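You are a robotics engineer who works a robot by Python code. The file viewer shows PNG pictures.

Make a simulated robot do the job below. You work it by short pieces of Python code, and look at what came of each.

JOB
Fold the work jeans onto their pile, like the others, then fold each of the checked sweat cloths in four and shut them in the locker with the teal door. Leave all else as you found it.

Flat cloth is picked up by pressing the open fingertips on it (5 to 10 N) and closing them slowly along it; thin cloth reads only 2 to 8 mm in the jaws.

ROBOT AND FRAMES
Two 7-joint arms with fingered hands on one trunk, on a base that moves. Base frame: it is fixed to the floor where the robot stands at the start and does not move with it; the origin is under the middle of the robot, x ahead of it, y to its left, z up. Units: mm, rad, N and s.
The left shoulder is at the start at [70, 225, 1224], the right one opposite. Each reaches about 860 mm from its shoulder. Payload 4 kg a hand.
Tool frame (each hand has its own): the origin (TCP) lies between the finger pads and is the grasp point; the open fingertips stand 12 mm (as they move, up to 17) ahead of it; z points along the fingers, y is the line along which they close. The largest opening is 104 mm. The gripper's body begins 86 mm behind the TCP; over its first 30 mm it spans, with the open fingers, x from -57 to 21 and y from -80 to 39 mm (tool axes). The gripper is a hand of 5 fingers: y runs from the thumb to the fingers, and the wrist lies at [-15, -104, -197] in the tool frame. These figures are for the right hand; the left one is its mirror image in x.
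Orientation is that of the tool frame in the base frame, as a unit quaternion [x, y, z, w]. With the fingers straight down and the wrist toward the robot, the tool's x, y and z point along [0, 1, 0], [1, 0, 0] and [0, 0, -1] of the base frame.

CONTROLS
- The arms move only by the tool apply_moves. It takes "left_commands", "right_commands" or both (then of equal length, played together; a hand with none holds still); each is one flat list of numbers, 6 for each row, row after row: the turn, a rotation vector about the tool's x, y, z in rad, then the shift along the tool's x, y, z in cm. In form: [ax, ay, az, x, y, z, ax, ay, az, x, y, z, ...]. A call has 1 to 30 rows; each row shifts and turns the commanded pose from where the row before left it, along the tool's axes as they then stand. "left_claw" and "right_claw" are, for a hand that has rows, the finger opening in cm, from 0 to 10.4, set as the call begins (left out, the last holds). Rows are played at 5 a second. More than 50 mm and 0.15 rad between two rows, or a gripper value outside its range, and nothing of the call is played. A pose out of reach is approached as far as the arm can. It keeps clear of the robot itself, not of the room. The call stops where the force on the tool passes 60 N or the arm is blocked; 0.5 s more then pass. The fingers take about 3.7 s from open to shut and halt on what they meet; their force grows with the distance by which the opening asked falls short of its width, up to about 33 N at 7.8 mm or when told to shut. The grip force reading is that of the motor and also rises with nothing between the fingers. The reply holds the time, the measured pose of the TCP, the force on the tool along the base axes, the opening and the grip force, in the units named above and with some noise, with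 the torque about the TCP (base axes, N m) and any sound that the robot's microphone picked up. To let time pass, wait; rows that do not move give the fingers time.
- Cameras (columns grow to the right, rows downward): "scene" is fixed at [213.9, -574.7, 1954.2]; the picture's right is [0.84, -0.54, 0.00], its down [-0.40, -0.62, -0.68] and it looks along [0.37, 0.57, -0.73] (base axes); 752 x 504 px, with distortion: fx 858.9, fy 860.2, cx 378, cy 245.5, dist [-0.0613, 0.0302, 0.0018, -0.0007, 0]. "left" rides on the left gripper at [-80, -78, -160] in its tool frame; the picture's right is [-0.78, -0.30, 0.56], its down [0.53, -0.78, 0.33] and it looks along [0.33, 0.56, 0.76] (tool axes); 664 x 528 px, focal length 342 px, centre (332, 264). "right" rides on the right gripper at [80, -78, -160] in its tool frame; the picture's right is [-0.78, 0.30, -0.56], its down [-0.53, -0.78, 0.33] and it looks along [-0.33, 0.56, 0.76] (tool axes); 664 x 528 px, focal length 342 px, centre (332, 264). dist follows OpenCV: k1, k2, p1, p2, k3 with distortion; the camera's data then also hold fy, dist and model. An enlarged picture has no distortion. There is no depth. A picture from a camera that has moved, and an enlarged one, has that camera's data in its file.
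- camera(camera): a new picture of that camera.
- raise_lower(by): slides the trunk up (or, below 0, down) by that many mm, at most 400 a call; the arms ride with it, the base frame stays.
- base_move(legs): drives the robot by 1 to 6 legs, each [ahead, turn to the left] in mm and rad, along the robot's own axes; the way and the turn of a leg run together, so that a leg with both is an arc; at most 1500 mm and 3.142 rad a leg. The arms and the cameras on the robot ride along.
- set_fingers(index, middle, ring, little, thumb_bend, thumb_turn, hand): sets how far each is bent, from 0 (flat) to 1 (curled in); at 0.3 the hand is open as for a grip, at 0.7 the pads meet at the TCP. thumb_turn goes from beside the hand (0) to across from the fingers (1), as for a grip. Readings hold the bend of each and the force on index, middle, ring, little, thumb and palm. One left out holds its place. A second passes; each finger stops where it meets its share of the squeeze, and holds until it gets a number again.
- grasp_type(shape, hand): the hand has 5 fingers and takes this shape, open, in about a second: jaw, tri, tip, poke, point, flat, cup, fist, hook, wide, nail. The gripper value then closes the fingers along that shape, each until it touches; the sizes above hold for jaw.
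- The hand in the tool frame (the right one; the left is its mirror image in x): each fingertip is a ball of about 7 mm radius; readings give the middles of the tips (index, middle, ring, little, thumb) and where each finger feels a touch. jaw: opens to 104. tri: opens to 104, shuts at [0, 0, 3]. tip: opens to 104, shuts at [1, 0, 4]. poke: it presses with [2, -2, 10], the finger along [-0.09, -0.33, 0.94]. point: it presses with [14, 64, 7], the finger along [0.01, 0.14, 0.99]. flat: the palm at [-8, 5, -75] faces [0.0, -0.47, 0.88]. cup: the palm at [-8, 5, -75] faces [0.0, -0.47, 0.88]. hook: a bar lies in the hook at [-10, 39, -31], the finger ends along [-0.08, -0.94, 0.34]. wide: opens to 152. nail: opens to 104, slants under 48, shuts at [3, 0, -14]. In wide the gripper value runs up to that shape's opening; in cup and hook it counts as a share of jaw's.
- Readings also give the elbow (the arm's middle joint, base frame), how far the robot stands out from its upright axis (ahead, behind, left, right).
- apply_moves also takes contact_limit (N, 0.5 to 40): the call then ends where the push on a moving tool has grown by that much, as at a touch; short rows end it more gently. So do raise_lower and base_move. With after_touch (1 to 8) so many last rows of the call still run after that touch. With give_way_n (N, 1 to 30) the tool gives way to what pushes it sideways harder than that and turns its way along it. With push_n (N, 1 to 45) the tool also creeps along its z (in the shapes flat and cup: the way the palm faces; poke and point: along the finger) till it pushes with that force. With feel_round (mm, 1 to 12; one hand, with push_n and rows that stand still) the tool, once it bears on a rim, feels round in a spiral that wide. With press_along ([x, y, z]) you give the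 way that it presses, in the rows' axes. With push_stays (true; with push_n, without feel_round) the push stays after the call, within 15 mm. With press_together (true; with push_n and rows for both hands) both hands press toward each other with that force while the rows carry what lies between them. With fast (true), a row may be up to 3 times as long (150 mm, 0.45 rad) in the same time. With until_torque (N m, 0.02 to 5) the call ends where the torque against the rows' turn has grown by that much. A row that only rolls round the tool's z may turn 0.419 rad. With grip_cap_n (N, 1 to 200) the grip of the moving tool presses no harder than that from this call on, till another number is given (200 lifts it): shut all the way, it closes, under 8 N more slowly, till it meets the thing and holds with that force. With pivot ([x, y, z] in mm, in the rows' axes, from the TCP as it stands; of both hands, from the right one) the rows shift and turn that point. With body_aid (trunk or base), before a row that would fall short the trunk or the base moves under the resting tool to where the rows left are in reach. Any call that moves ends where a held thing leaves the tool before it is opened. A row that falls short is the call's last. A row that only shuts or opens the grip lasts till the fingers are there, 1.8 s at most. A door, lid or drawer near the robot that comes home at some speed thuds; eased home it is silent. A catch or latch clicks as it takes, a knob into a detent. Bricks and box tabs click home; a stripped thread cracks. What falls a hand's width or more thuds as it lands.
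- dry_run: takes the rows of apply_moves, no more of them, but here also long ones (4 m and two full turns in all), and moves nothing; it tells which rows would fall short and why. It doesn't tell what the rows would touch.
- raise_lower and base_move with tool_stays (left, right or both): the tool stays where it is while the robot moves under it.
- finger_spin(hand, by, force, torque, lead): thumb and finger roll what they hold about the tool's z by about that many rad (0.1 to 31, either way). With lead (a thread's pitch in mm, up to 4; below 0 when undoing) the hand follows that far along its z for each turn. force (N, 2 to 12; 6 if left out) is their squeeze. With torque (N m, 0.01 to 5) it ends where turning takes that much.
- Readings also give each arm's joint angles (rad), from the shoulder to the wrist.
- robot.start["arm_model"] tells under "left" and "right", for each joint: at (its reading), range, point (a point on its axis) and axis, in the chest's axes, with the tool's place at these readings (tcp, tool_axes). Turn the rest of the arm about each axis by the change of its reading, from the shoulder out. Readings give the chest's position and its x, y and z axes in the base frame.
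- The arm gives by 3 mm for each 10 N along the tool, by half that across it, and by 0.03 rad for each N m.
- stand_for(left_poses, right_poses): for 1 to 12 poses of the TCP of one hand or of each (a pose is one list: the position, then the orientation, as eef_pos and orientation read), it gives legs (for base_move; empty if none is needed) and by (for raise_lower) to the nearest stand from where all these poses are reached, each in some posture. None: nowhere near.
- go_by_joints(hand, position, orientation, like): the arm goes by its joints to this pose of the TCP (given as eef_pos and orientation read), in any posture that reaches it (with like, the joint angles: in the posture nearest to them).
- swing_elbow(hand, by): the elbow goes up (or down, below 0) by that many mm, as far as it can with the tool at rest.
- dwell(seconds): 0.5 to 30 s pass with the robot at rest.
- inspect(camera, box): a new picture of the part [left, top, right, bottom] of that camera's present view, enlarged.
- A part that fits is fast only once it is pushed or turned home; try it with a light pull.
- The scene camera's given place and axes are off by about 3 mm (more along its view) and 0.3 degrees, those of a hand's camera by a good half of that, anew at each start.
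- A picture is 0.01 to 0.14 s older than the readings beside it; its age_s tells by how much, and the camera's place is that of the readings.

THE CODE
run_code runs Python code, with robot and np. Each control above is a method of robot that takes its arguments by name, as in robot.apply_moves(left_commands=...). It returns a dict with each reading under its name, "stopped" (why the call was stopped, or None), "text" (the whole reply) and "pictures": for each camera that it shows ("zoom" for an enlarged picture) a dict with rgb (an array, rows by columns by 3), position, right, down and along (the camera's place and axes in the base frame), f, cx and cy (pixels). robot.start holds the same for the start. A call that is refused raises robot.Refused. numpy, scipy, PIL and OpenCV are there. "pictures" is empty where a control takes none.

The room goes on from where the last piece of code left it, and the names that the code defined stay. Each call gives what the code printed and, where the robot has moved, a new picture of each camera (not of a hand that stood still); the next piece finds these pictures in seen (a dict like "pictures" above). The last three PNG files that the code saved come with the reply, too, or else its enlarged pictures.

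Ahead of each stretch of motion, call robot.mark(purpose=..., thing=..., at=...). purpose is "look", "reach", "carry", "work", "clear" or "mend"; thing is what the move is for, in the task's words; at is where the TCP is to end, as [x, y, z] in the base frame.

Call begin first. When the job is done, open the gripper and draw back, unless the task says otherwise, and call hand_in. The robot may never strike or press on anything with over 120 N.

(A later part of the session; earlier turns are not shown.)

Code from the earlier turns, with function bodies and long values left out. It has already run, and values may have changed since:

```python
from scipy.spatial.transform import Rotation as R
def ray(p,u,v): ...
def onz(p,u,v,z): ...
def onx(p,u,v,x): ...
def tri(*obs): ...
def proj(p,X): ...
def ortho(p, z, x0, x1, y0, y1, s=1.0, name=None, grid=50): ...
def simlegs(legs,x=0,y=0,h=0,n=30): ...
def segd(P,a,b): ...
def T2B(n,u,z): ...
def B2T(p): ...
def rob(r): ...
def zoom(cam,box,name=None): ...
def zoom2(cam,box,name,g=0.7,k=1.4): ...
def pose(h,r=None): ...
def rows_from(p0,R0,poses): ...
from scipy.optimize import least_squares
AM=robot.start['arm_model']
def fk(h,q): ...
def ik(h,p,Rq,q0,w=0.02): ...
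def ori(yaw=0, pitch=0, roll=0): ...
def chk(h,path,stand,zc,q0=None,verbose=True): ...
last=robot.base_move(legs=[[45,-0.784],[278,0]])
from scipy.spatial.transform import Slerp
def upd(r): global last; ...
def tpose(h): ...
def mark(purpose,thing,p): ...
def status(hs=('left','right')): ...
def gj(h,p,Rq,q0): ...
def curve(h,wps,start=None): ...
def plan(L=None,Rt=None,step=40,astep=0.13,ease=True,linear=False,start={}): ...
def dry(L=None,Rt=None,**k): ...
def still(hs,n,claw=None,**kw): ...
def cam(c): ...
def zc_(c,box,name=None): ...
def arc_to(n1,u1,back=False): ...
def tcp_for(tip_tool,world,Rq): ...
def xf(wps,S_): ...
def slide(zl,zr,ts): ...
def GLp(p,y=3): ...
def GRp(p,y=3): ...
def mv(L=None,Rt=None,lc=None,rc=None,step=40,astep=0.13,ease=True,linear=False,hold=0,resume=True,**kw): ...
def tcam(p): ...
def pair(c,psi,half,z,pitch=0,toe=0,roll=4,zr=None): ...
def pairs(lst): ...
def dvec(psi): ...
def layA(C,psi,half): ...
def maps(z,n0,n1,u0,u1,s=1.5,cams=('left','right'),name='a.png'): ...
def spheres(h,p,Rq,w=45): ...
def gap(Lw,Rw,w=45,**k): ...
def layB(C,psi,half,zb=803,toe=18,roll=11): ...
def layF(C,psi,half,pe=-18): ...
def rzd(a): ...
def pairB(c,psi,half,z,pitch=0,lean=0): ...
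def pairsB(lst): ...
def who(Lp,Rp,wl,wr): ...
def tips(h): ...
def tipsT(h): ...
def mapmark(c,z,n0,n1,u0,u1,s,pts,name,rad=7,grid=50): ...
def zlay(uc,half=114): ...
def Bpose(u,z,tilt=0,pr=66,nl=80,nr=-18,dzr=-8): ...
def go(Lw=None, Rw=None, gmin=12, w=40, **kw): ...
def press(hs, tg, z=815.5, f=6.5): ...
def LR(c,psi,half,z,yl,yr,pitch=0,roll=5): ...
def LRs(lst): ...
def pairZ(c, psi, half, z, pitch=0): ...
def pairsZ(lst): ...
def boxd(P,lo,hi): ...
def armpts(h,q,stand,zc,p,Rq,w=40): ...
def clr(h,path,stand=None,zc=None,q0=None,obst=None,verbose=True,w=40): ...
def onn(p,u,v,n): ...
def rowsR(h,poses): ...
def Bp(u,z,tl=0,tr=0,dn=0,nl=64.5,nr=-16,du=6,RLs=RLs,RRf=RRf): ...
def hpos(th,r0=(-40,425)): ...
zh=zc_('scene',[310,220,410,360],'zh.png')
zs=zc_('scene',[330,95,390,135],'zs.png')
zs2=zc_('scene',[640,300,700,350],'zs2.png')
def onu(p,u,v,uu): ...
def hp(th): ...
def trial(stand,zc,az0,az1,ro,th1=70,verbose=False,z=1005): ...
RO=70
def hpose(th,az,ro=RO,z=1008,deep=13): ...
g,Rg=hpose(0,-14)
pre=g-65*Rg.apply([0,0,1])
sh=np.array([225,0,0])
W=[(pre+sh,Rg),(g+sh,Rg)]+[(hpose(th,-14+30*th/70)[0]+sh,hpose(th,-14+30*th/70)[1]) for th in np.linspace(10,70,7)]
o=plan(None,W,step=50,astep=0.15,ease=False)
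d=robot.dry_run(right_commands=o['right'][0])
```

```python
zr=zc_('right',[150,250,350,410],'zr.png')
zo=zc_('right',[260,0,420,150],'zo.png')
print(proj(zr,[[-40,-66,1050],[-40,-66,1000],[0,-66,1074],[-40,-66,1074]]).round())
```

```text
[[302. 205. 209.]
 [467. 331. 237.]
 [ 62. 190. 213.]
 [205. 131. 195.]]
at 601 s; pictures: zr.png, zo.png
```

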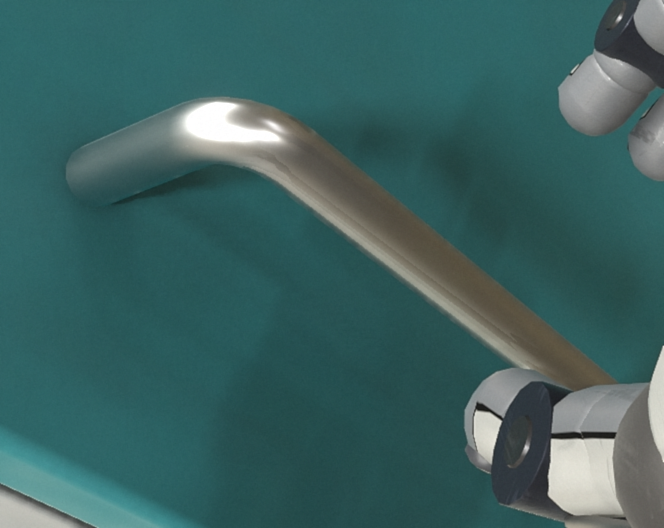

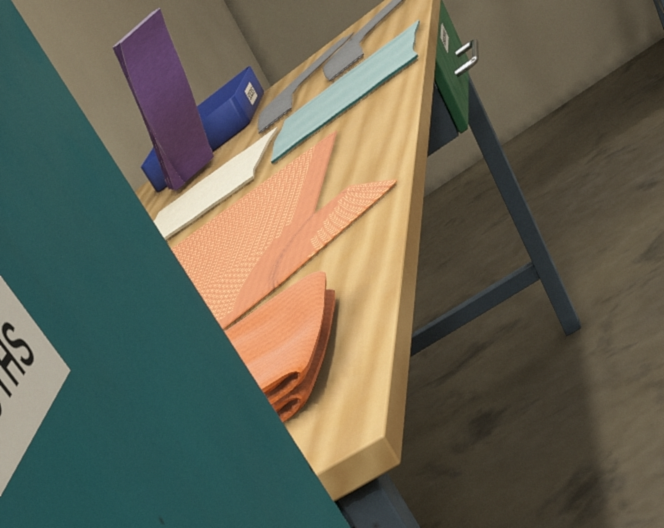

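```python
def vline(obs):
    A=[];b=[]
    for p,u,v in obs:
        o,d=ray(p,u,v);nn=np.array([-d[1],d[0]]);nn/=np.linalg.norm(nn);A.append(nn);b.append(nn@o[:2])
    x=np.linalg.lstsq(np.array(A),np.array(b),rcond=None)[0];return x.round(1),(np.array(A)@x-b).round(1)
print(vline([(zr,400,243),(zr,500,324),(zh,338,200),(zh,342,320)]))
print(tri((zr,88,175),(zh,412,92)))
pl=cam('left')
zl=zc_('left',[280,0,380,80],'zl.png')
```

```text
(array([-43.2, -70.5]), array([ 0.1, -0.1,  0.1, -0.1]))
(array([  -2.1,  -68.7, 1073.7]), [2.1, 2.1])
at 601 s; pictures: zl.png
```

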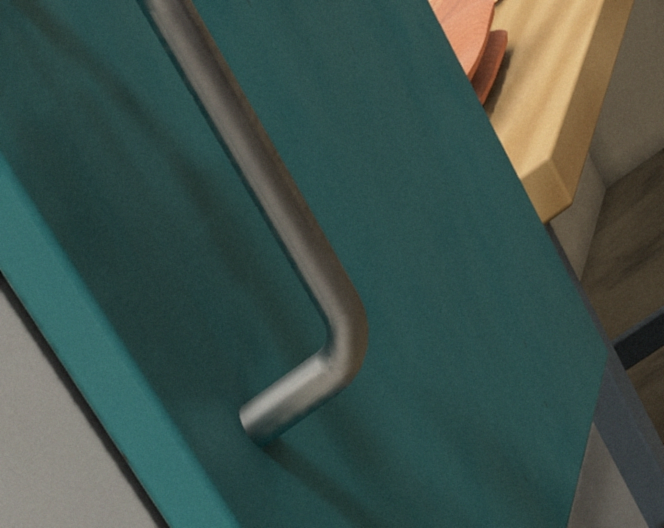

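```python
print(vline([(zr,400,243),(zr,500,324),(zl,243,140),(zl,305,250)]), vline([(zr,400,243),(zr,500,324),(zl,243,140),(zl,305,250),(zh,338,200),(zh,342,320)]))
HG=np.array([6.,-492.]);HR=np.array([-42.,-70.])-HG
g,Rg=hpose(0,-14)
mark('reach','handle of the locker with the teal door',g)
r=go(None,[(g,Rg)],step=18,contact_limit=10)
status(['right'])
if not r['stopped']:
    r=still(['right'],8,claw=0,grip_cap_n=18);status(['right']);print(tipsT('right').round())
```

```text
(array([-43.1, -70.6]), array([ 0.1, -0.1,  0.2, -0.2])) (array([-43.1, -70.5]), array([ 0.2, -0.1,  0.1, -0.2,  0.1, -0.1]))
t 604.5 stopped None rob [-7.00674e+02  3.87820e+02 -9.00000e-03] zc 1123.8
  right [ -30.6  -73.  1002.7] y [-0.24 -0.97  0.01] z [ 0.91 -0.23 -0.35] F [ 0.4 -0.6 -1.3] w 41.8 gf 0.1 [0.0, 0.0, 0.1, 0.0, 0.0, 0.0] q [ 0.61  0.5  -0.22  1.7  -0.49 -1.45  2.25] elb [-448.    9.  896.]
t 607.9 stopped None rob [-7.00674e+02  3.87820e+02 -9.00000e-03] zc 1123.8
  right [ -30.3  -71.2 1002.9] y [-0.24 -0.97  0.01] z [ 0.91 -0.23 -0.35] F [ 1.2  2.6 -0.7] w 0.0 gf 18.3 [0.1, 0.1, 3.4, 3.1, 17.7, 0.0] q [ 0.61  0.5  -0.22  1.7  -0.49 -1.45  2.24] elb [-448.    9.  896.]
[[ -27.  -77. 1008.]
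 [ -32.  -73.  992.]
 [ -41.  -77.  976.]
 [ -57.  -69.  966.]
 [ -27.  -68. 1001.]]
at 608 s; pictures: scene, right
```

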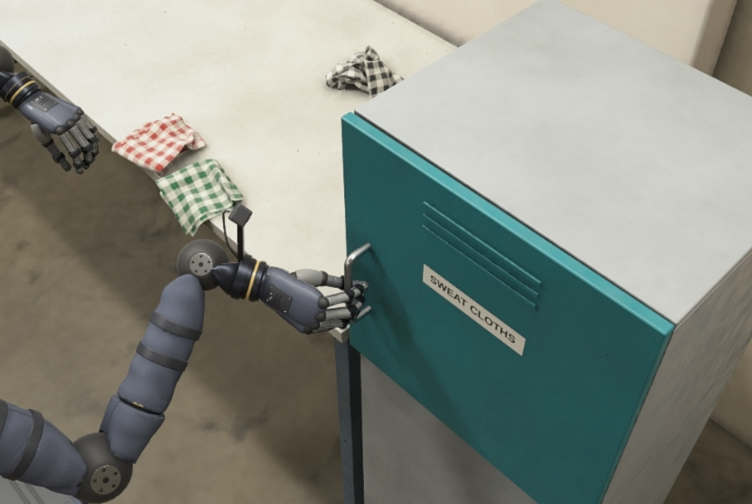

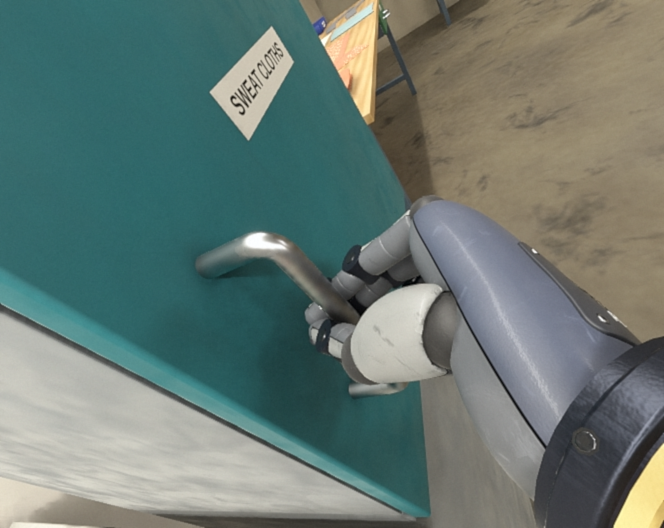

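```python
azf=lambda th:-14+30*th/70
mark('work','open the teal locker door',hpose(68,azf(68))[0])
r=go(None,[hpose(th,azf(th)) for th in (5,10,15,20,25,30)],step=28)
status(['right']);print([l for l in r['text'].split('\n') if 'sound' in l or 'heard' in l])
```

```text
t 610.1 stopped None rob [-7.00772e+02  3.87839e+02 -9.00000e-03] zc 1124.7
  right [-237.9 -147.7 1003.5] y [-0.02 -1.    0.  ] z [ 0.94 -0.02 -0.34] F [-5.2  8.4 -0.8] w 0.0 gf 18.3 [0.1, 0.1, 2.6, 7.0, 6.6, 0.0] q [-0.3   0.72  0.6   2.3   0.1  -1.18  2.09] elb [-689.  -63.  890.]
[]
at 610 s; pictures: scene, right
```

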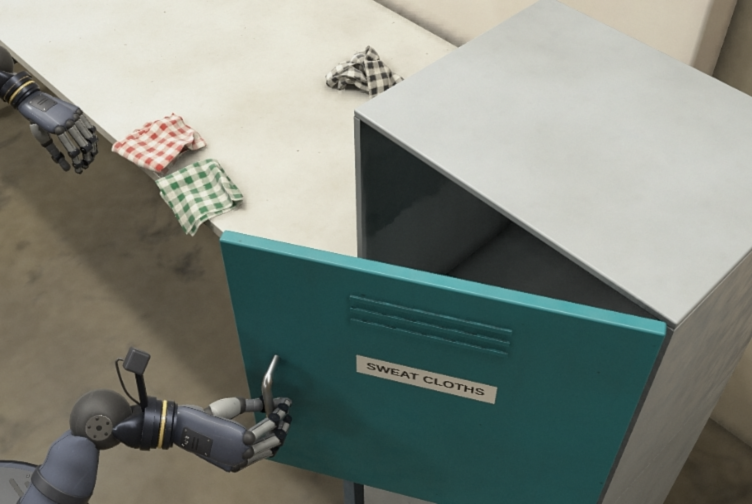

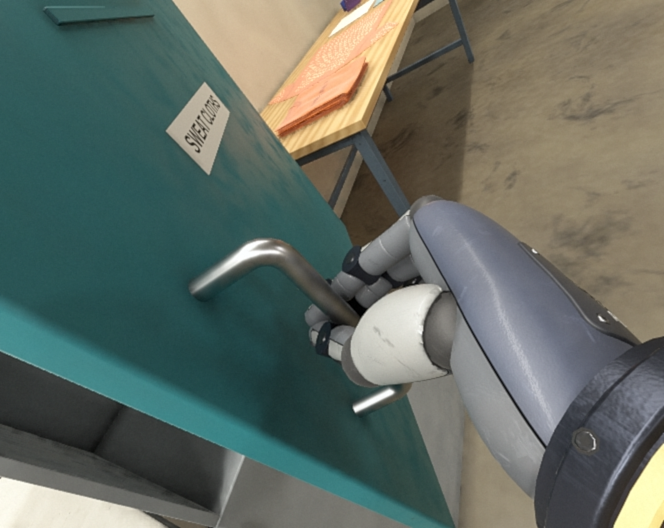

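```python
zs3=zc_('scene',[640,300,700,350],'zs3.png')
zs4=zc_('scene',[205,220,265,260],'zs4.png')
```

```text
at 610 s; pictures: zs3.png, zs4.png
```

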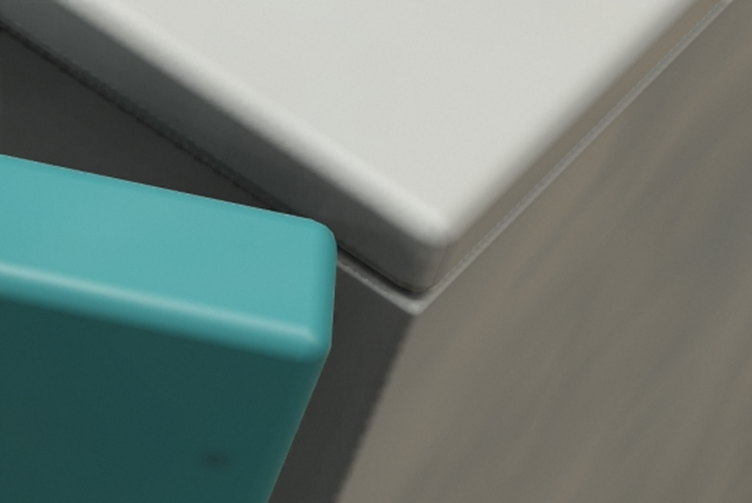

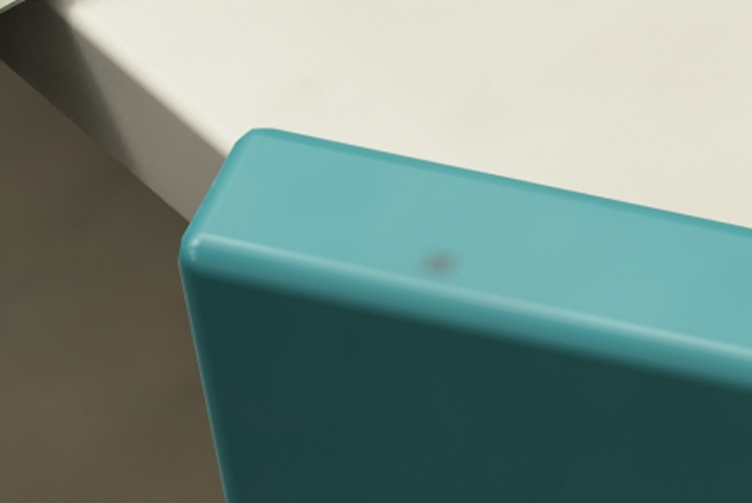

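```python
zt=1277
A0=np.array([onz(zs,174,268,zt),onz(zs2,328,336,zt),onz(zs2,410,252,zt)])[:,:2]
A1=np.array([onz(zs4,197,240,zt),onz(zs3,312,336,zt),onz(zs3,328,229,zt)])[:,:2]
print(A0.round(1),A1.round(1))
def f(x):
    Rm=rzd(x[2]).as_matrix()[:2,:2];return (((A0-x[:2])@Rm.T+x[:2])-A1).ravel()
s=least_squares(f,[0,-492,30]);print(s.x.round(1),f(s.x).round(1))
```

```text
[[  -0.7  -22.1]
 [   2.1 -491.6]
 [  16.8 -491.4]] [[-238.2  -85.6]
 [   0.9 -490.5]
 [  13.4 -484.1]]
[-1.000e-01 -4.939e+02  3.020e+01] [ 0.4 -0.7 -0.3 -0.3 -0.1  1. ]
at 610 s; pictures: none, as the robot has not moved
```

```python
HG=np.array([-3.,-495.]);HR=np.array([-43.,-70.5])-HG
r=go(None,[hpose(th,azf(th),deep=14) for th in (36,42,48,54,60,65,70)],step=28)
status(['right'])
```

```text
t 612.9 stopped None rob [-7.00674e+02  3.87820e+02 -9.00000e-03] zc 1123.4
  right [-404.5 -387.2 1002.3] y [ 0.27 -0.96  0.01] z [ 0.91  0.25 -0.34] F [-5.6  2.2  2.2] w 0.0 gf 18.4 [0.0, 0.0, 2.8, 7.6, 8.3, 0.0] q [-0.75  0.81  1.38  1.44  1.71 -0.81  0.61] elb [-774.  -88.  964.]
at 613 s; pictures: scene, right
```

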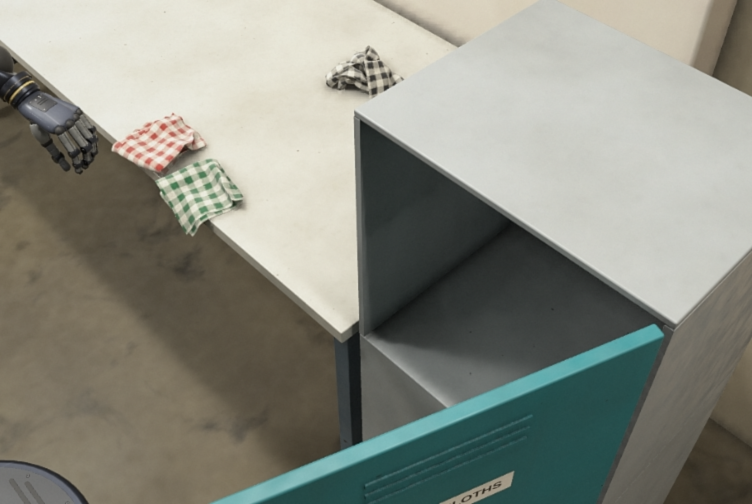

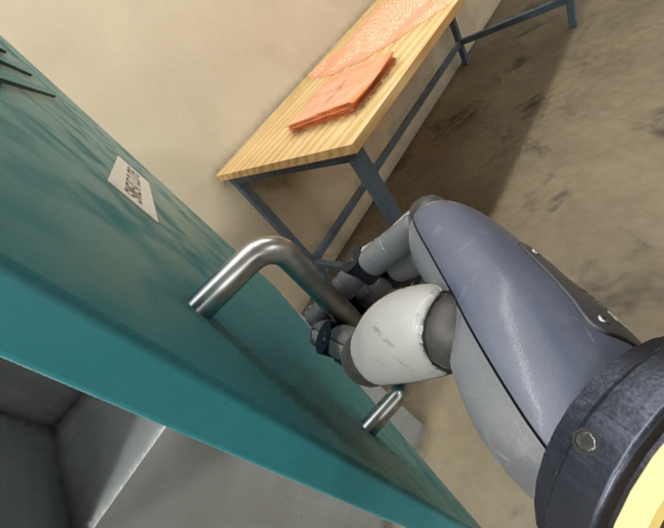

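```python
zs5=zc_('scene',[340,200,540,420],'zs5.png')
zr5=zc_('right',[0,370,240,528],'zr5.png')
```

```text
at 613 s; pictures: zs5.png, zr5.png
```

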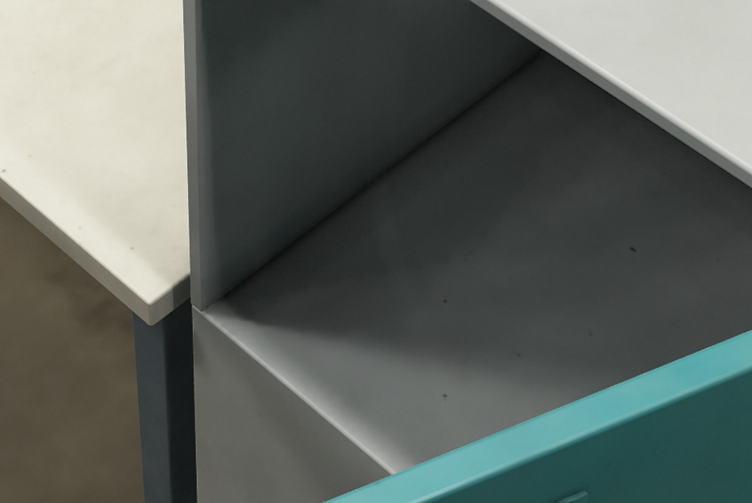

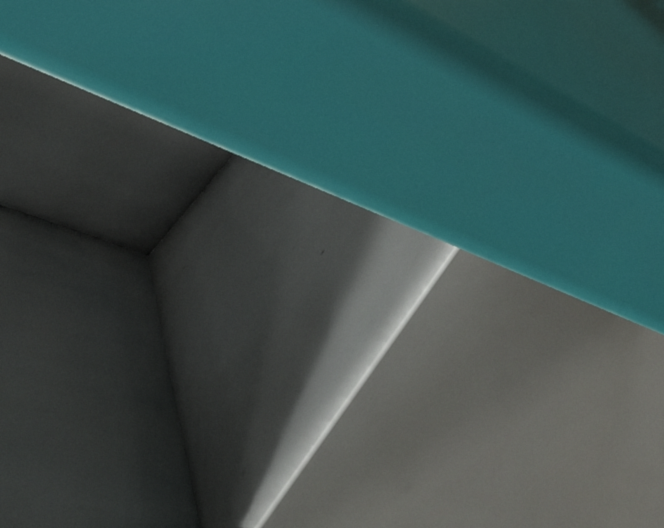

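```python
for n in (14,18,22):
    print(n,onn(zs5,203,310,n).round(),onn(zs5,395,471,n).round(),onn(zr5,455,247,n).round(),onn(zr5,253,524,n).round())
for z in (795,800,805):
    print(z,onz(zr5,149,253,z).round(),onz(zr5,228,157,z).round(),onz(zs5,540,50,z).round())
for h in ('right',):
    P=fk(h,np.array(last['right_joint angles']))[2];print(np.linalg.norm(P[3]-P[1]),np.linalg.norm(P[5]-P[3]))
```

```text
14 [ 14. -37. 823.] [  14. -224.  825.] [  14. -214.  804.] [ 14. -63. 806.]
18 [ 18. -32. 815.] [  18. -221.  818.] [  18. -213.  802.] [ 18. -61. 804.]
22 [ 22. -28. 807.] [  22. -218.  810.] [  22. -212.  800.] [ 22. -59. 801.]
795 [427. -25. 795.] [ 430. -110.  795.] [411. -19. 795.]
800 [413. -30. 800.] [ 416. -114.  800.] [407. -22. 800.]
805 [399. -35. 805.] [ 402. -117.  805.] [403. -25. 805.]
330.5855881204811 310.6218392939597
at 613 s; pictures: none, as the robot has not moved
```

```python
LOCK=[([18,-33,801],[425,-18,1275]),([18,-495,0],[425,-18,801]),([18,-495,1260],[425,-18,1277]),([18,-495,801],[425,-480,1275]),([410,-495,801],[425,-18,1275])]
DTH=70
def doord(X,ra,th=None):
    th=DTH if th is None else th
    Y=rzd(th).inv().apply(X-[*HG,0])
    return min((boxd(Y,[0,0,797],[19,474,1277])-ra).min(),(boxd(Y,[-47,417,925],[0,432,1082])-ra).min())
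def clr2(h,path,stand=None,zc=None,q0=None,verbose=True,w=20):
    stand=rob(last) if stand is None else stand;zc=last['chest position'][2] if zc is None else zc
    q=np.array(q0 if q0 is not None else last[h+'_joint angles']);Rs=R.from_euler('z',stand[2]);out=[]
    rg=np.array(AM[h]['range'])
    for p,Rq in path:
        q,e,er=ik(h,Rs.inv().apply(np.array(p,float)-[stand[0],stand[1],zc]),Rs.inv()*Rq,q)
        X,ra,el=armpts(h,q,stand,zc,p,Rq,w)
        dw=min((boxd(X,*b)-ra).min() for b in (LOCK[0],LOCK[2],LOCK[3],LOCK[4]));df=(boxd(X,*LOCK[1])-ra).min();dd=doord(X,ra)
        dt=(boxd(X,[-8,0,778],[750,2140,803])-ra).min()
        m=np.minimum(q-rg[:,0],rg[:,1]-q).min();out.append((e+100*er,m,dw,df,dd,dt))
        if verbose: print(np.round(p),round(e,1),round(er,2),q.round(2),'elb',el.round(),'wall',round(dw),'floor',round(df),'door',round(dd),'table',round(dt))
    return q,np.array(out)
qF=[0.55,0.05,-1.76,1.74,-1.22,-1.65,0.93]
for st in [(-400,384,0),(-400,300,0),(-360,300,0)]:
    print(st)
    clr2('right',[((-50,445,790),ori(5,66,0)),((-15,445,808),ori(5,66,0)),((-15,610,808),ori(14,66,0))],st,1124,qF)
    clr2('right',[((-20,200,960),ori(-10,62,0)),((-40,-100,960),ori(-25,62,0)),((280,-180,900),ori(-20,56,0)),((245,-170,830),ori(-20,56,0)),((270,-350,900),ori(-30,56,0)),((225,-320,830),ori(-30,56,0)),((70,-140,830),ori(-15,56,0)),((70,-320,830),ori(-20,56,0))],st,1124,qF)
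```

```text
(-400, 384, 0)
[-50 445 790] 0.0 0.0 [ 0.43  0.2  -1.85  1.78 -1.42 -1.76  1.63] elb [-199.  113.  824.] wall 195 floor 196 door 426 table 23
[-15 445 808] 0.0 0.0 [ 0.49  0.21 -1.8   1.81 -1.36 -1.71  1.62] elb [-179.  108.  834.] wall 176 floor 178 door 427 table 2
[-15 610 808] 0.0 0.0 [ 0.5  -0.18 -1.78  1.4  -1.28 -1.53  1.68] elb [-181.  238.  840.] wall 266 floor 269 door 429 table 2
[-20 200 960] 22.8 0.12 [ 0.57  0.81 -1.69  2.48 -1.39 -1.89  1.44] elb [-202.  -66.  919.] wall 165 floor 192 door 257 table 132
[ -40 -100  960] 0.0 0.0 [ 0.61  1.93 -1.69  2.45 -1.07 -1.51  2.45] elb [-387. -157. 1202.] wall 72 floor 146 door 109 table 166
[ 280 -180  900] 0.0 0.0 [ 1.06  1.21 -1.52  1.36 -0.81 -0.7   2.39] elb [-212. -143. 1060.] wall -17 floor 71 door 182 table 106
[ 245 -170  830] 0.0 0.0 [ 0.93  1.19 -1.57  1.35 -0.93 -0.86  2.54] elb [-216. -139. 1039.] wall -21 floor 1 door 184 table 37
[ 270 -350  900] 0.0 0.0 [ 1.1   1.12 -1.55  0.77 -1.11 -0.5   2.87] elb [-185. -129. 1050.] wall 85 floor 71 door 181 table 199
[ 225 -320  830] 0.0 0.0 [ 0.93  1.17 -1.58  0.95 -1.01 -0.73  2.83] elb [-212. -137. 1035.] wall 99 floor 1 door 186 table 141
[  70 -140  830] 0.0 0.0 [ 0.76  1.56 -1.74  1.86 -1.13 -1.17  2.66] elb [-316. -171. 1104.] wall 66 floor 4 door 121 table 76
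[  70 -320  830] 3.8 0.05 [-0.68  1.24  0.15  1.37 -1.56 -0.64  2.97] elb [-380. -154. 1031.] wall 112 floor 4 door 103 table 176
(-400, 300, 0)
[-50 445 790] 0.0 0.0 [ 0.4  -0.05 -1.82  1.54 -1.38 -1.74  1.62] elb [-206.  110.  820.] wall 200 floor 201 door 348 table 23
[-15 445 808] 0.0 0.0 [ 0.47 -0.03 -1.77  1.57 -1.33 -1.68  1.6 ] elb [-186.  106.  828.] wall 181 floor 182 door 348 table 2
[-15 610 808] 10.0 0.05 [ 0.31 -0.37 -1.57  1.12 -1.51 -1.28  1.71] elb [-238.  213.  839.] wall 283 floor 289 door 348 table 2
[-20 200 960] 3.4 0.02 [ 0.51  0.49 -1.59  2.48 -1.35 -1.88  1.12] elb [-185.  -61.  861.] wall 147 floor 153 door 268 table 132
[ -40 -100  960] 19.8 0.1 [ 0.51  1.63 -1.67  2.48 -1.21 -1.77  2.2 ] elb [-332. -256. 1123.] wall 72 floor 146 door 35 table 166
[ 280 -180  900] 0.0 0.0 [ 1.01  1.16 -1.45  1.55 -0.65 -0.88  2.14] elb [-201. -219. 1046.] wall -17 floor 71 door 115 table 106
[ 245 -170  830] 0.0 0.0 [ 0.88  1.13 -1.5   1.54 -0.8  -1.01  2.29] elb [-206. -214. 1023.] wall -21 floor 1 door 117 table 37
[ 270 -350  900] 0.0 0.0 [ 1.02  1.2  -1.43  1.18 -0.75 -0.68  2.38] elb [-211. -225. 1053.] wall 85 floor 71 door 106 table 199
[ 225 -320  830] 0.0 0.0 [ 0.86  1.21 -1.49  1.29 -0.82 -0.89  2.49] elb [-226. -226. 1037.] wall 99 floor 1 door 99 table 141
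[  70 -140  830] 0.0 0.0 [ 0.67  1.46 -1.65  2.04 -1.04 -1.3   2.4 ] elb [-297. -251. 1079.] wall 66 floor 4 door 52 table 76
[  70 -320  830] 0.0 0.0 [ 0.67  1.58 -1.64  1.63 -1.14 -1.08  2.86] elb [-320. -255. 1109.] wall 112 floor 4 door 40 table 176
(-360, 300, 0)
[-50 445 790] 0.0 0.0 [ 0.35 -0.06 -1.88  1.55 -1.44 -1.8   1.59] elb [-183.  115.  814.] wall 183 floor 184 door 360 table 23
[-15 445 808] 0.0 0.0 [ 0.42 -0.05 -1.83  1.6  -1.38 -1.75  1.56] elb [-162.  110.  821.] wall 163 floor 164 door 360 table 2
[-15 610 808] 9.4 0.05 [ 0.2  -0.37 -1.57  1.15 -1.61 -1.29  1.68] elb [-231.  213.  830.] wall 262 floor 283 door 360 table 2
[-20 200 960] 8.5 0.05 [ 0.45  0.43 -1.71  2.48 -1.55 -1.95  1.06] elb [-159.  -46.  846.] wall 120 floor 125 door 292 table 106
[ -40 -100  960] 24.0 0.13 [ 0.43  1.67 -1.79  2.48 -1.39 -1.88  2.26] elb [-299. -255. 1133.] wall 72 floor 146 door 47 table 166
[ 280 -180  900] 0.0 0.0 [ 0.99  1.26 -1.48  1.7  -0.67 -0.95  2.16] elb [-189. -233. 1059.] wall -17 floor 71 door 106 table 106
[ 245 -170  830] 0.0 0.0 [ 0.85  1.22 -1.55  1.68 -0.82 -1.08  2.31] elb [-190. -228. 1037.] wall -21 floor 1 door 111 table 37
[ 270 -350  900] 0.0 0.0 [ 0.98  1.32 -1.46  1.34 -0.74 -0.75  2.4 ] elb [-204. -239. 1069.] wall 85 floor 71 door 95 table 199
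[ 225 -320  830] 0.0 0.0 [ 0.83  1.31 -1.53  1.42 -0.82 -0.97  2.52] elb [-212. -238. 1054.] wall 99 floor 1 door 93 table 141
[  70 -140  830] 0.0 0.0 [ 0.63  1.52 -1.72  2.11 -1.1  -1.39  2.44] elb [-271. -253. 1092.] wall 66 floor 4 door 58 table 76
[  70 -320  830] 0.0 0.0 [ 0.64  1.64 -1.71  1.7  -1.17 -1.17  2.9 ] elb [-295. -256. 1125.] wall 112 floor 4 door 48 table 176
at 613 s; pictures: none, as the robot has not moved
```

```python
za=zc_('scene',[100,100,260,245],'za.png')
maps(812,-80,160,330,740,s=2.2,cams=('scene','left'),name='m.png')
```

```text
at 613 s; pictures: za.png, m.png
```

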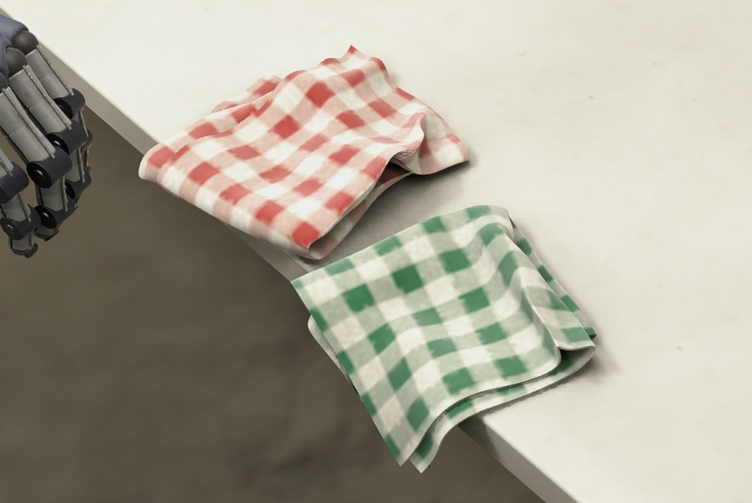

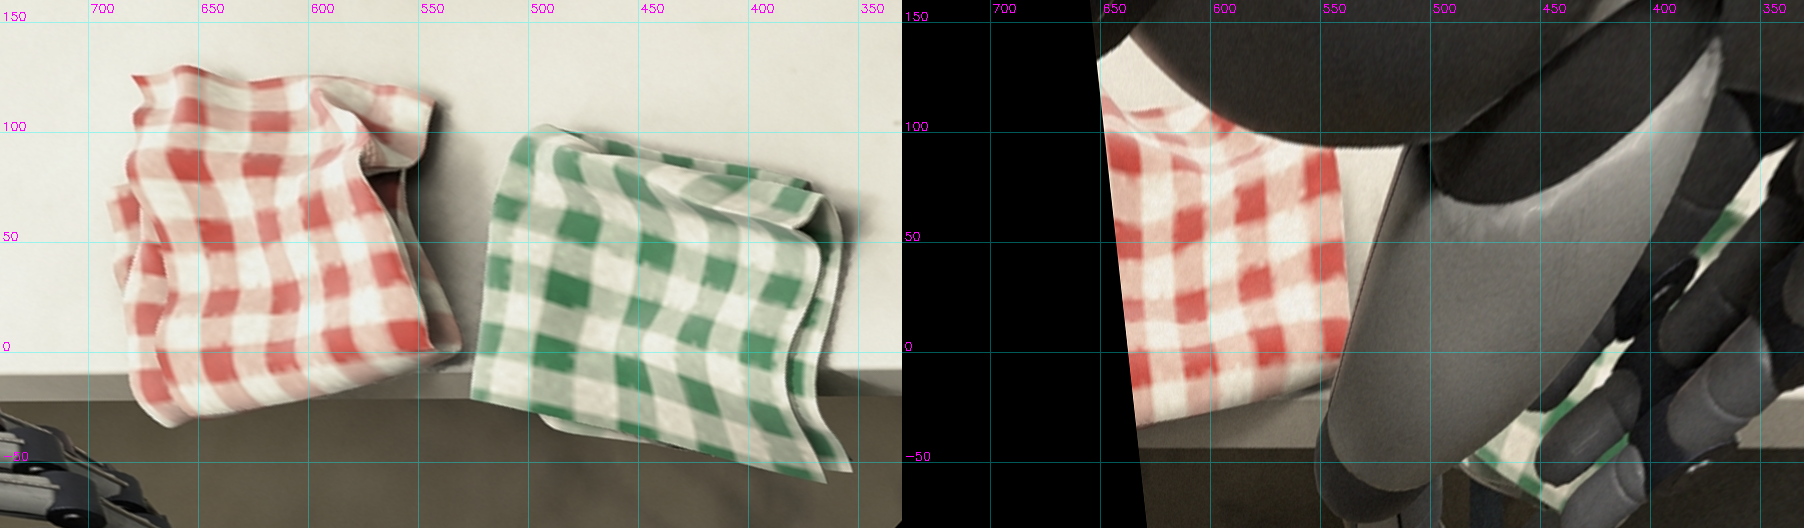

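```python
def dr(h,W,sh=(0,0,0),step=150,astep=0.45):
    W=[(np.array(p,float)+sh,q) for p,q in W]
    o=plan(*( (W,None) if h=='left' else (None,W)),step=step,astep=astep,ease=False)
    d=robot.dry_run(**{h+'_commands':o[h][0]})
    return len(o[h][1]),[l for l in d['text'].split('\n') if 'fingertips' not in l]
pe,Re=tpose('right')
w1=(pe-58*Re.apply([0,0,1]),Re)
Rh1=ori(-90-5,0,66)
Rmid=Slerp([0,1],R.concatenate([ori(-90-25,0,62),ori(-12,64,0)]))
OUT=[w1,((-500,-370,1010),ori(-90+5,0,68)),((-497,-290,975),ori(-90-15,0,64)),((-420,-150,900),Rmid(0.3)),((-330,60,830),Rmid(0.7)),((-310,260,800),Rmid(1))]
q,o=clr2('right',[(p,Rq) for p,Rq in plan(None,OUT+[((-340,440,785),ori(0,66,0))],step=70,astep=0.25,ease=False)['right'][1]],w=28)
for n0 in (-476,-450,-420):
    dn=-701-n0
    print(n0,dr('right',OUT+[((-85+dn,440,780),ori(0,66,0)),((-45+dn,440,775),ori(0,66,0)),((-15+dn,445,808),ori(0,66,0))],step=70,astep=0.25))
```

```text
[-465. -400. 1022.] 0.0 0.0 [-0.82  0.77  1.54  1.42  1.75 -0.92  0.57] elb [-798.  -80.  970.] wall 469 floor 515 door 34 table 625
[-500. -358. 1005.] 0.0 0.0 [-0.84  0.52  1.55  1.8   1.38 -0.83  0.96] elb [-839.  -18.  939.] wall 514 floor 545 door 40 table 618
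[-498. -301.  980.] 0.0 0.0 [-0.64  0.32  1.48  2.18  0.81 -1.    1.35] elb [-815.   40.  876.] wall 530 floor 530 door 42 table 577
[-481. -244.  951.] 0.0 0.0 [-0.54  0.1   1.33  2.37  0.55 -0.9   1.3 ] elb [-798.  111.  842.] wall 519 floor 504 door 55 table 528
[-447. -193.  921.] 0.0 0.0 [-0.47 -0.11  1.13  2.44  0.31 -0.7   1.16] elb [-773.  180.  825.] wall 471 floor 463 door 91 table 470
[-415. -139.  895.] 0.0 0.0 [-0.44 -0.31  0.93  2.44  0.11 -0.44  0.99] elb [-758.  247.  830.] wall 427 floor 427 door 139 table 418
[-385.  -82.  873.] 0.1 0.0 [-0.55 -0.37  0.7   2.4  -0.29 -0.18  1.16] elb [-781.  271.  849.] wall 392 floor 395 door 185 table 375
[-356.  -24.  852.] 0.1 0.0 [-0.73 -0.12  0.31  2.33 -1.61 -0.41  2.35] elb [-838.  198.  866.] wall 359 floor 365 door 241 table 340
[-334.   39.  835.] 0.0 0.0 [-0.74 -0.02  0.09  2.25 -1.91 -0.54  2.42] elb [-841.  170.  866.] wall 338 floor 342 door 305 table 313
[-323.  105.  821.] 0.0 0.0 [-0.73  0.   -0.08  2.19 -2.11 -0.61  2.37] elb [-837.  164.  864.] wall 342 floor 344 door 373 table 298
[-315.  171.  811.] 0.0 0.0 [-0.7  -0.01 -0.23  2.13 -2.25 -0.63  2.27] elb [-830.  172.  858.] wall 361 floor 362 door 442 table 288
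[-310.  239.  802.] 0.0 0.0 [-0.67 -0.05 -0.36  2.06 -2.38 -0.62  2.15] elb [-822.  187.  853.] wall 389 floor 390 door 456 table 282
[-312.  307.  795.] 0.0 0.0 [-0.63 -0.09 -0.48  1.97 -2.47 -0.65  2.1 ] elb [-812.  201.  849.] wall 432 floor 432 door 456 table 284
[-323.  374.  789.] 0.0 0.0 [-0.6  -0.12 -0.61  1.85 -2.54 -0.71  2.1 ] elb [-803.  215.  845.] wall 484 floor 484 door 456 table 295
[-340.  440.  785.] 0.0 0.0 [-0.57 -0.17 -0.72  1.73 -2.6  -0.78  2.1 ] elb [-794.  232.  844.] wall 542 floor 542 door 456 table 313
-476 (16, ["right hand would fall short: row 8, 9, 10, 11, 12, 13, 14, 15, 16 (row 8: the arm would meet the robot's body; short by 51.0 mm and 0.157 rad; another posture of the arm reaches the last pose; with body_aid the robot looks for a place from which the rows are in reach)"])
-450 (16, ["right hand would fall short: row 8, 9, 10, 11, 12, 13, 14, 15, 16 (row 8: the arm would meet the robot's body; short by 51.0 mm and 0.157 rad; another posture of the arm reaches the last pose; with body_aid the robot looks for a place from which the rows are in reach)"])
-420 (17, ["right hand would fall short: row 8, 9, 10, 11, 12, 13, 14, 15, 16, 17 (row 8: the arm would meet the robot's body; short by 22.0 mm and 0.07 rad; another posture of the arm reaches the last pose; with body_aid the robot looks for a place from which the rows are in reach)"])
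at 613 s; pictures: scene
```

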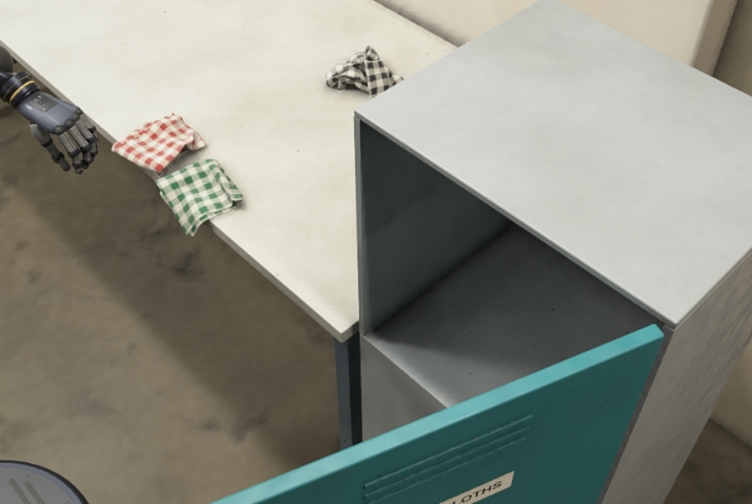

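```python
Rmid=Slerp([0,1],R.concatenate([ori(-90-10,0,70),ori(0,66,0)]))
OUT=[w1,((-497,-375,1015),ori(-90+14,0,70)),((-485,-290,1010),ori(-90+10,0,70)),((-360,-160,1005),ori(-90+2,0,70)),((-215,-10,985),Rmid(0.05)),((-205,180,910),Rmid(0.45)),((-255,340,830),Rmid(0.85))]
q,o=clr2('right',[(p,Rq) for p,Rq in plan(None,OUT+[((-340,440,785),ori(0,66,0))],step=70,astep=0.25,ease=False)['right'][1]],w=28)
for n0 in (-476,-450,-420):
    dn=-701-n0
    print(n0,dr('right',OUT+[((-85+dn,440,780),ori(0,66,0)),((-45+dn,440,775),ori(0,66,0)),((-15+dn,445,808),ori(0,66,0))],step=60,astep=0.25))
```

```text
[-464. -401. 1022.] 0.0 0.0 [-0.8   0.78  1.54  1.39  1.77 -0.95  0.53] elb [-793.  -83.  970.] wall 467 floor 513 door 32 table 625
[-496. -354. 1013.] 0.0 0.0 [-0.85  0.59  1.58  1.64  1.72 -0.91  0.64] elb [-832.  -36.  950.] wall 507 floor 540 door 40 table 618
[-485. -288. 1010.] 0.0 0.0 [-0.86  0.43  1.54  1.96  1.54 -0.83  0.89] elb [-855.   10.  932.] wall 515 floor 529 door 26 table 575
[-447. -235. 1008.] 0.0 0.0 [-0.76  0.35  1.45  2.22  1.2  -0.86  1.19] elb [-842.   32.  903.] wall 490 floor 495 door 36 table 520
[-396. -192. 1007.] 0.0 0.0 [-0.59  0.35  1.28  2.38  0.83 -0.98  1.44] elb [-798.   32.  868.] wall 426 floor 449 door 66 table 460
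[-347. -148. 1004.] 4.7 0.02 [-0.4   0.34  1.04  2.48  0.5  -1.12  1.57] elb [-743.   36.  838.] wall 366 floor 405 door 122 table 403
[-296. -106. 1000.] 14.6 0.03 [-0.17  0.28  0.73  2.48  0.12 -1.2   1.61] elb [-673.   57.  813.] wall 306 floor 359 door 176 table 346
[-245.  -64.  994.] 0.8 0.0 [ 0.    0.16  0.4   2.48 -0.31 -1.3   1.64] elb [-614.  102.  799.] wall 250 floor 313 door 238 table 294
[-215.   -7.  984.] 0.0 0.0 [ 0.06  0.02  0.14  2.42 -0.69 -1.28  1.71] elb [-593.  153.  796.] wall 220 floor 283 door 304 table 260
[-209.   55.  965.] 0.0 0.0 [-0.07  0.02 -0.08  2.39 -0.93 -1.13  1.78] elb [-637.  157.  793.] wall 221 floor 274 door 357 table 242
[-206.  116.  939.] 0.0 0.0 [-0.16  0.04 -0.26  2.31 -1.18 -1.03  1.87] elb [-665.  155.  795.] wall 239 floor 275 door 408 table 224
[-205.  176.  912.] 0.0 0.0 [-0.19  0.07 -0.42  2.19 -1.41 -0.99  1.94] elb [-677.  149.  796.] wall 271 floor 290 door 456 table 210
[-213.  235.  883.] 0.0 0.0 [-0.2   0.11 -0.57  2.09 -1.6  -0.98  1.95] elb [-683.  139.  798.] wall 311 floor 321 door 455 table 208
[-233.  292.  854.] 0.0 0.0 [-0.22  0.13 -0.7   1.99 -1.76 -0.97  1.93] elb [-689.  132.  799.] wall 363 floor 368 door 453 table 217
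[-258.  346.  827.] 0.0 0.0 [-0.23  0.13 -0.81  1.91 -1.88 -0.96  1.85] elb [-694.  133.  800.] wall 417 floor 419 door 455 table 235
[-294.  396.  804.] 0.0 0.0 [-0.26  0.1  -0.93  1.81 -1.99 -1.    1.81] elb [-705.  147.  801.] wall 478 floor 479 door 456 table 268
[-340.  440.  785.] 0.0 0.0 [-0.3   0.06 -1.03  1.73 -2.09 -1.05  1.76] elb [-721.  160.  805.] wall 542 floor 542 door 456 table 313
-476 (21, ['right hand would fall short: row 8, 9, 10, 11, 12, 13, 14 (row 8: joint 4 at its end (1 is at the shoulder); short by 47.0 mm and 0.035 rad; another posture of the arm reaches the last pose; with body_aid the robot looks for a place from which the rows are in reach)'])
-450 (21, ['right hand would fall short: row 8, 9, 10, 11, 12, 13, 14 (row 8: joint 4 at its end (1 is at the shoulder); short by 49.0 mm and 0.035 rad; another posture of the arm reaches the last pose; with body_aid the robot looks for a place from which the rows are in reach)'])
-420 (21, ['right hand would fall short: row 8, 9, 10, 11, 12, 13, 14, 15, 16, 17, 18, 19, 20, 21 (row 8: joint 4 at its end (1 is at the shoulder); short by 59.0 mm and 0.035 rad; another posture of the arm reaches the last pose; with body_aid the robot looks for a place from which the rows are in reach)'])
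at 613 s; pictures: scene
```

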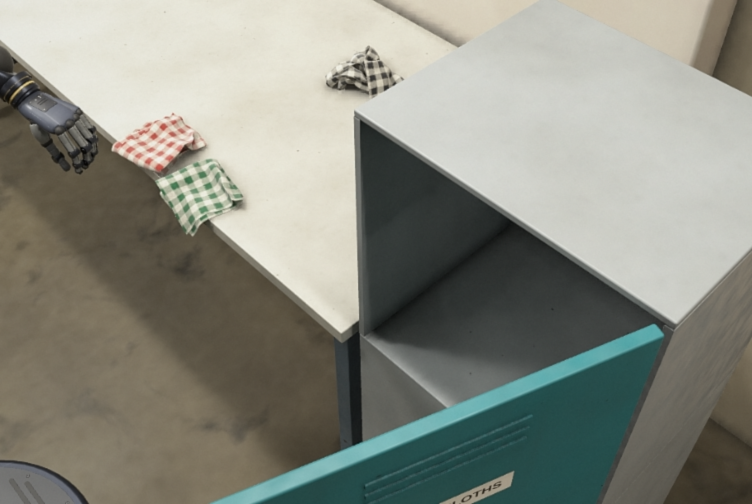

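```python
Rmid=Slerp([0,1],R.concatenate([ori(-90-5,0,72),ori(0,66,0)]))
OUT=[w1,((-497,-375,1010),ori(-90+14,0,72)),((-487,-290,985),ori(-90+10,0,74)),((-350,-190,945),ori(-90+4,0,74)),((-190,-40,920),Rmid(0.12)),((-185,170,870),Rmid(0.55)),((-240,340,815),Rmid(0.9))]
q,o=clr2('right',[(p,Rq) for p,Rq in plan(None,OUT+[((-340,440,785),ori(0,66,0))],step=70,astep=0.25,ease=False)['right'][1]],w=28)
for n0 in (-476,-450,-420):
    dn=-701-n0
    print(n0,dr('right',OUT+[((-85+dn,440,780),ori(0,66,0)),((-45+dn,440,775),ori(0,66,0)),((-15+dn,445,808),ori(0,66,0))],step=60,astep=0.25))
```

```text
[-465. -401. 1021.] 0.0 0.0 [-0.8   0.78  1.54  1.39  1.78 -0.95  0.53] elb [-793.  -82.  969.] wall 469 floor 514 door 33 table 626
[-496. -352. 1003.] 0.0 0.0 [-0.81  0.56  1.55  1.63  1.75 -0.9   0.6 ] elb [-828.  -29.  937.] wall 508 floor 536 door 40 table 615
[-486. -288.  984.] 0.0 0.0 [-0.79  0.36  1.48  1.93  1.6  -0.79  0.77] elb [-847.   28.  910.] wall 517 floor 521 door 28 table 568
[-440. -243.  965.] 0.0 0.0 [-0.67  0.28  1.35  2.12  1.26 -0.75  1.01] elb [-825.   55.  877.] wall 487 floor 473 door 26 table 503
[-382. -211.  952.] 0.0 0.0 [-0.47  0.23  1.18  2.22  0.89 -0.82  1.17] elb [-770.   71.  837.] wall 420 floor 414 door 50 table 435
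[-327. -173.  941.] 0.0 0.0 [-0.27  0.13  1.    2.29  0.56 -0.87  1.23] elb [-709.  103.  807.] wall 354 floor 359 door 97 table 368
[-271. -135.  935.] 0.0 0.0 [-0.09  0.01  0.82  2.3   0.26 -0.87  1.21] elb [-651.  143.  794.] wall 289 floor 306 door 153 table 303
[-218.  -92.  929.] 0.0 0.0 [ 0.05 -0.14  0.67  2.25 -0.03 -0.8   1.17] elb [-602.  196.  796.] wall 227 floor 255 door 213 table 242
[-190.  -34.  919.] 0.0 0.0 [ 0.08 -0.36  0.55  2.23 -0.29 -0.64  1.12] elb [-589.  267.  813.] wall 196 floor 225 door 278 table 202
[-187.   32.  905.] 0.0 0.0 [-0.1  -0.37  0.34  2.21 -0.55 -0.42  1.23] elb [-643.  276.  813.] wall 193 floor 221 door 333 table 192
[-186.   99.  889.] 0.0 0.0 [-0.22 -0.37  0.16  2.16 -1.06 -0.28  1.57] elb [-680.  279.  818.] wall 213 floor 229 door 390 table 184
[-185.  164.  872.] 0.0 0.0 [-0.29 -0.19 -0.1   2.08 -1.63 -0.42  2.02] elb [-706.  229.  808.] wall 244 floor 253 door 448 table 178
[-193.  229.  852.] 0.0 0.0 [-0.31 -0.1  -0.29  2.   -1.88 -0.53  2.11] elb [-714.  201.  805.] wall 290 floor 295 door 456 table 180
[-215.  290.  831.] 0.0 0.0 [-0.33 -0.05 -0.45  1.93 -2.05 -0.61  2.09] elb [-723.  190.  807.] wall 347 floor 350 door 456 table 194
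[-245.  348.  812.] 0.0 0.0 [-0.36 -0.05 -0.58  1.87 -2.18 -0.65  2.01] elb [-734.  189.  810.] wall 410 floor 411 door 456 table 219
[-287.  399.  797.] 0.0 0.0 [-0.41 -0.07 -0.71  1.79 -2.29 -0.75  1.98] elb [-751.  198.  817.] wall 476 floor 476 door 456 table 260
[-340.  440.  785.] 0.0 0.0 [-0.48 -0.08 -0.82  1.73 -2.39 -0.86  1.95] elb [-773.  203.  827.] wall 542 floor 542 door 456 table 313
-476 (21, ['every row is in reach'])
-450 (21, ['every row is in reach'])
-420 (22, ['every row is in reach'])
at 613 s; pictures: scene
```

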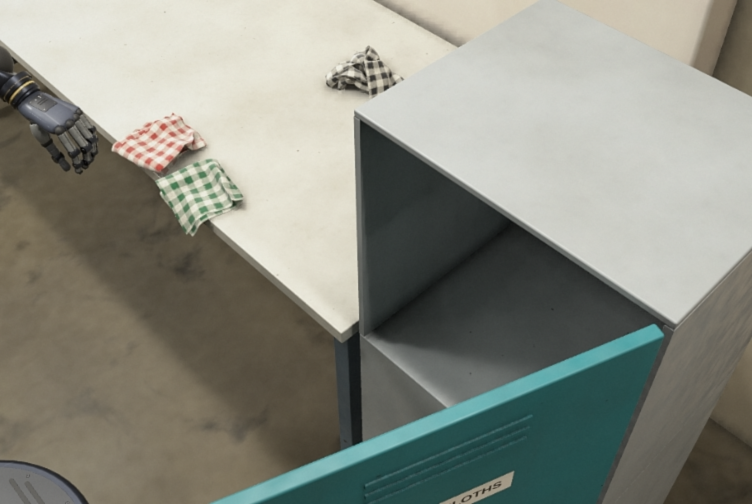

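```python
mark('clear','handle of the locker with the teal door',w1[0])
r=still(['right'],5,claw=30,grip_cap_n=200);status(['right'])
r=go(None,[w1],step=22,contact_limit=12) if False else go(None,[w1],step=22)
status(['right'])
```

```text
t 615.5 stopped None rob [-7.00772e+02  3.87839e+02 -9.00000e-03] zc 1123.4
  right [-405.1 -388.3 1001.8] y [ 0.27 -0.96  0.01] z [ 0.91  0.25 -0.34] F [ 1.2 -0.  -1.2] w 30.6 gf 0.1 [0.1, 0.0, 0.0, 0.0, 0.0, 0.1] q [-0.75  0.8   1.39  1.45  1.71 -0.81  0.6 ] elb [-775.  -87.  963.]
t 616.7 stopped None rob [-7.00674e+02  3.87820e+02 -9.00000e-03] zc 1123.4
  right [-453.3 -401.9 1018.5] y [ 0.27 -0.96 -0.02] z [ 0.9   0.27 -0.34] F [ 1.  -0.4 -1.2] w 30.6 gf 0.0 [0.1, 0.1, 0.0, 0.0, 0.0, 0.0] q [-0.79  0.8   1.53  1.37  1.77 -0.96  0.54] elb [-784.  -86.  971.]
at 617 s; pictures: scene, right
```

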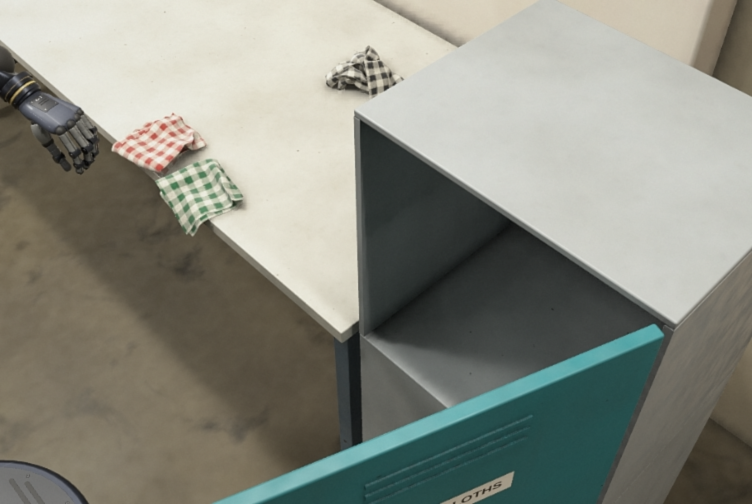

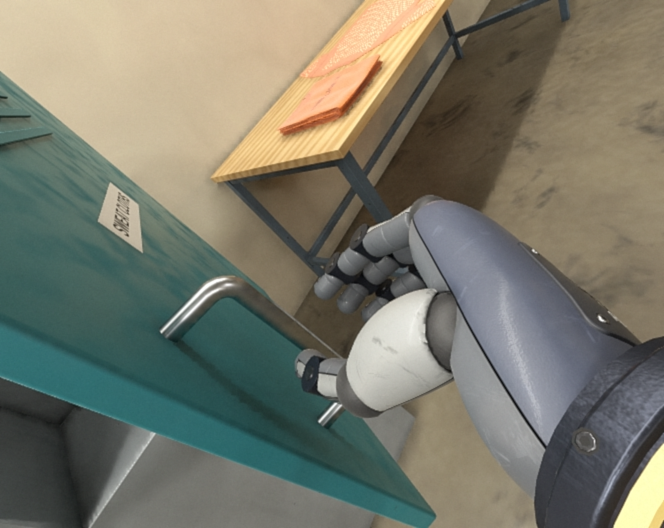

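```python
OUT2=[((-502,-372,1008),ori(-90+14,0,72)),((-492,-280,985),ori(-90+10,0,74)),((-352,-175,940),ori(-90+4,0,74)),((-190,-35,918),Rmid(0.12)),((-185,170,870),Rmid(0.55)),((-245,340,815),Rmid(0.9)),((-368,440,790),ori(0,66,0))]
pl0,Rl0=tpose('left');Rl1=ori(-25,10,-5);pl1=np.array([-190,740,985.])
sl=Slerp([0,1],R.concatenate([Rl0,Rl1]))
Lw=[(pl0+(pl1-pl0)*t,sl(t)) for t in (0.04,0.12,0.3,0.55,0.75,0.9,1)]
mark('reach','green checked sweat cloth',(-90,440,790))
r=go(Lw,OUT2,rc=56,step=47,astep=0.14)
status()
```

```text
t 622.4 stopped None rob [-7.00674e+02  3.87820e+02 -9.00000e-03] zc 1123.1
  left [-189.8  739.8  984.6] y [ 0.89 -0.41  0.17] z [ 0.12 -0.16 -0.98] F [ 1.4 -3.1  0.3] w 24.0 gf 0.0 [0.0, 0.1, 0.0, 0.1, 0.1, 0.0] q [ 1.23  1.52 -1.1   1.96  1.69 -0.87  0.01] elb [-587.  941. 1120.]
  right [-367.4  439.3  788.6] y [0.41 0.   0.91] z [ 0.91 -0.   -0.41] F [ 3.1 -1.5 -0.3] w 54.1 gf 0.1 [0.0, 0.0, 0.0, 0.0, 0.0, 0.0] q [-0.31  0.11 -1.13  1.76 -2.07 -1.14  1.72] elb [-722.  144.  806.]
at 622 s; pictures: scene, right, left
```

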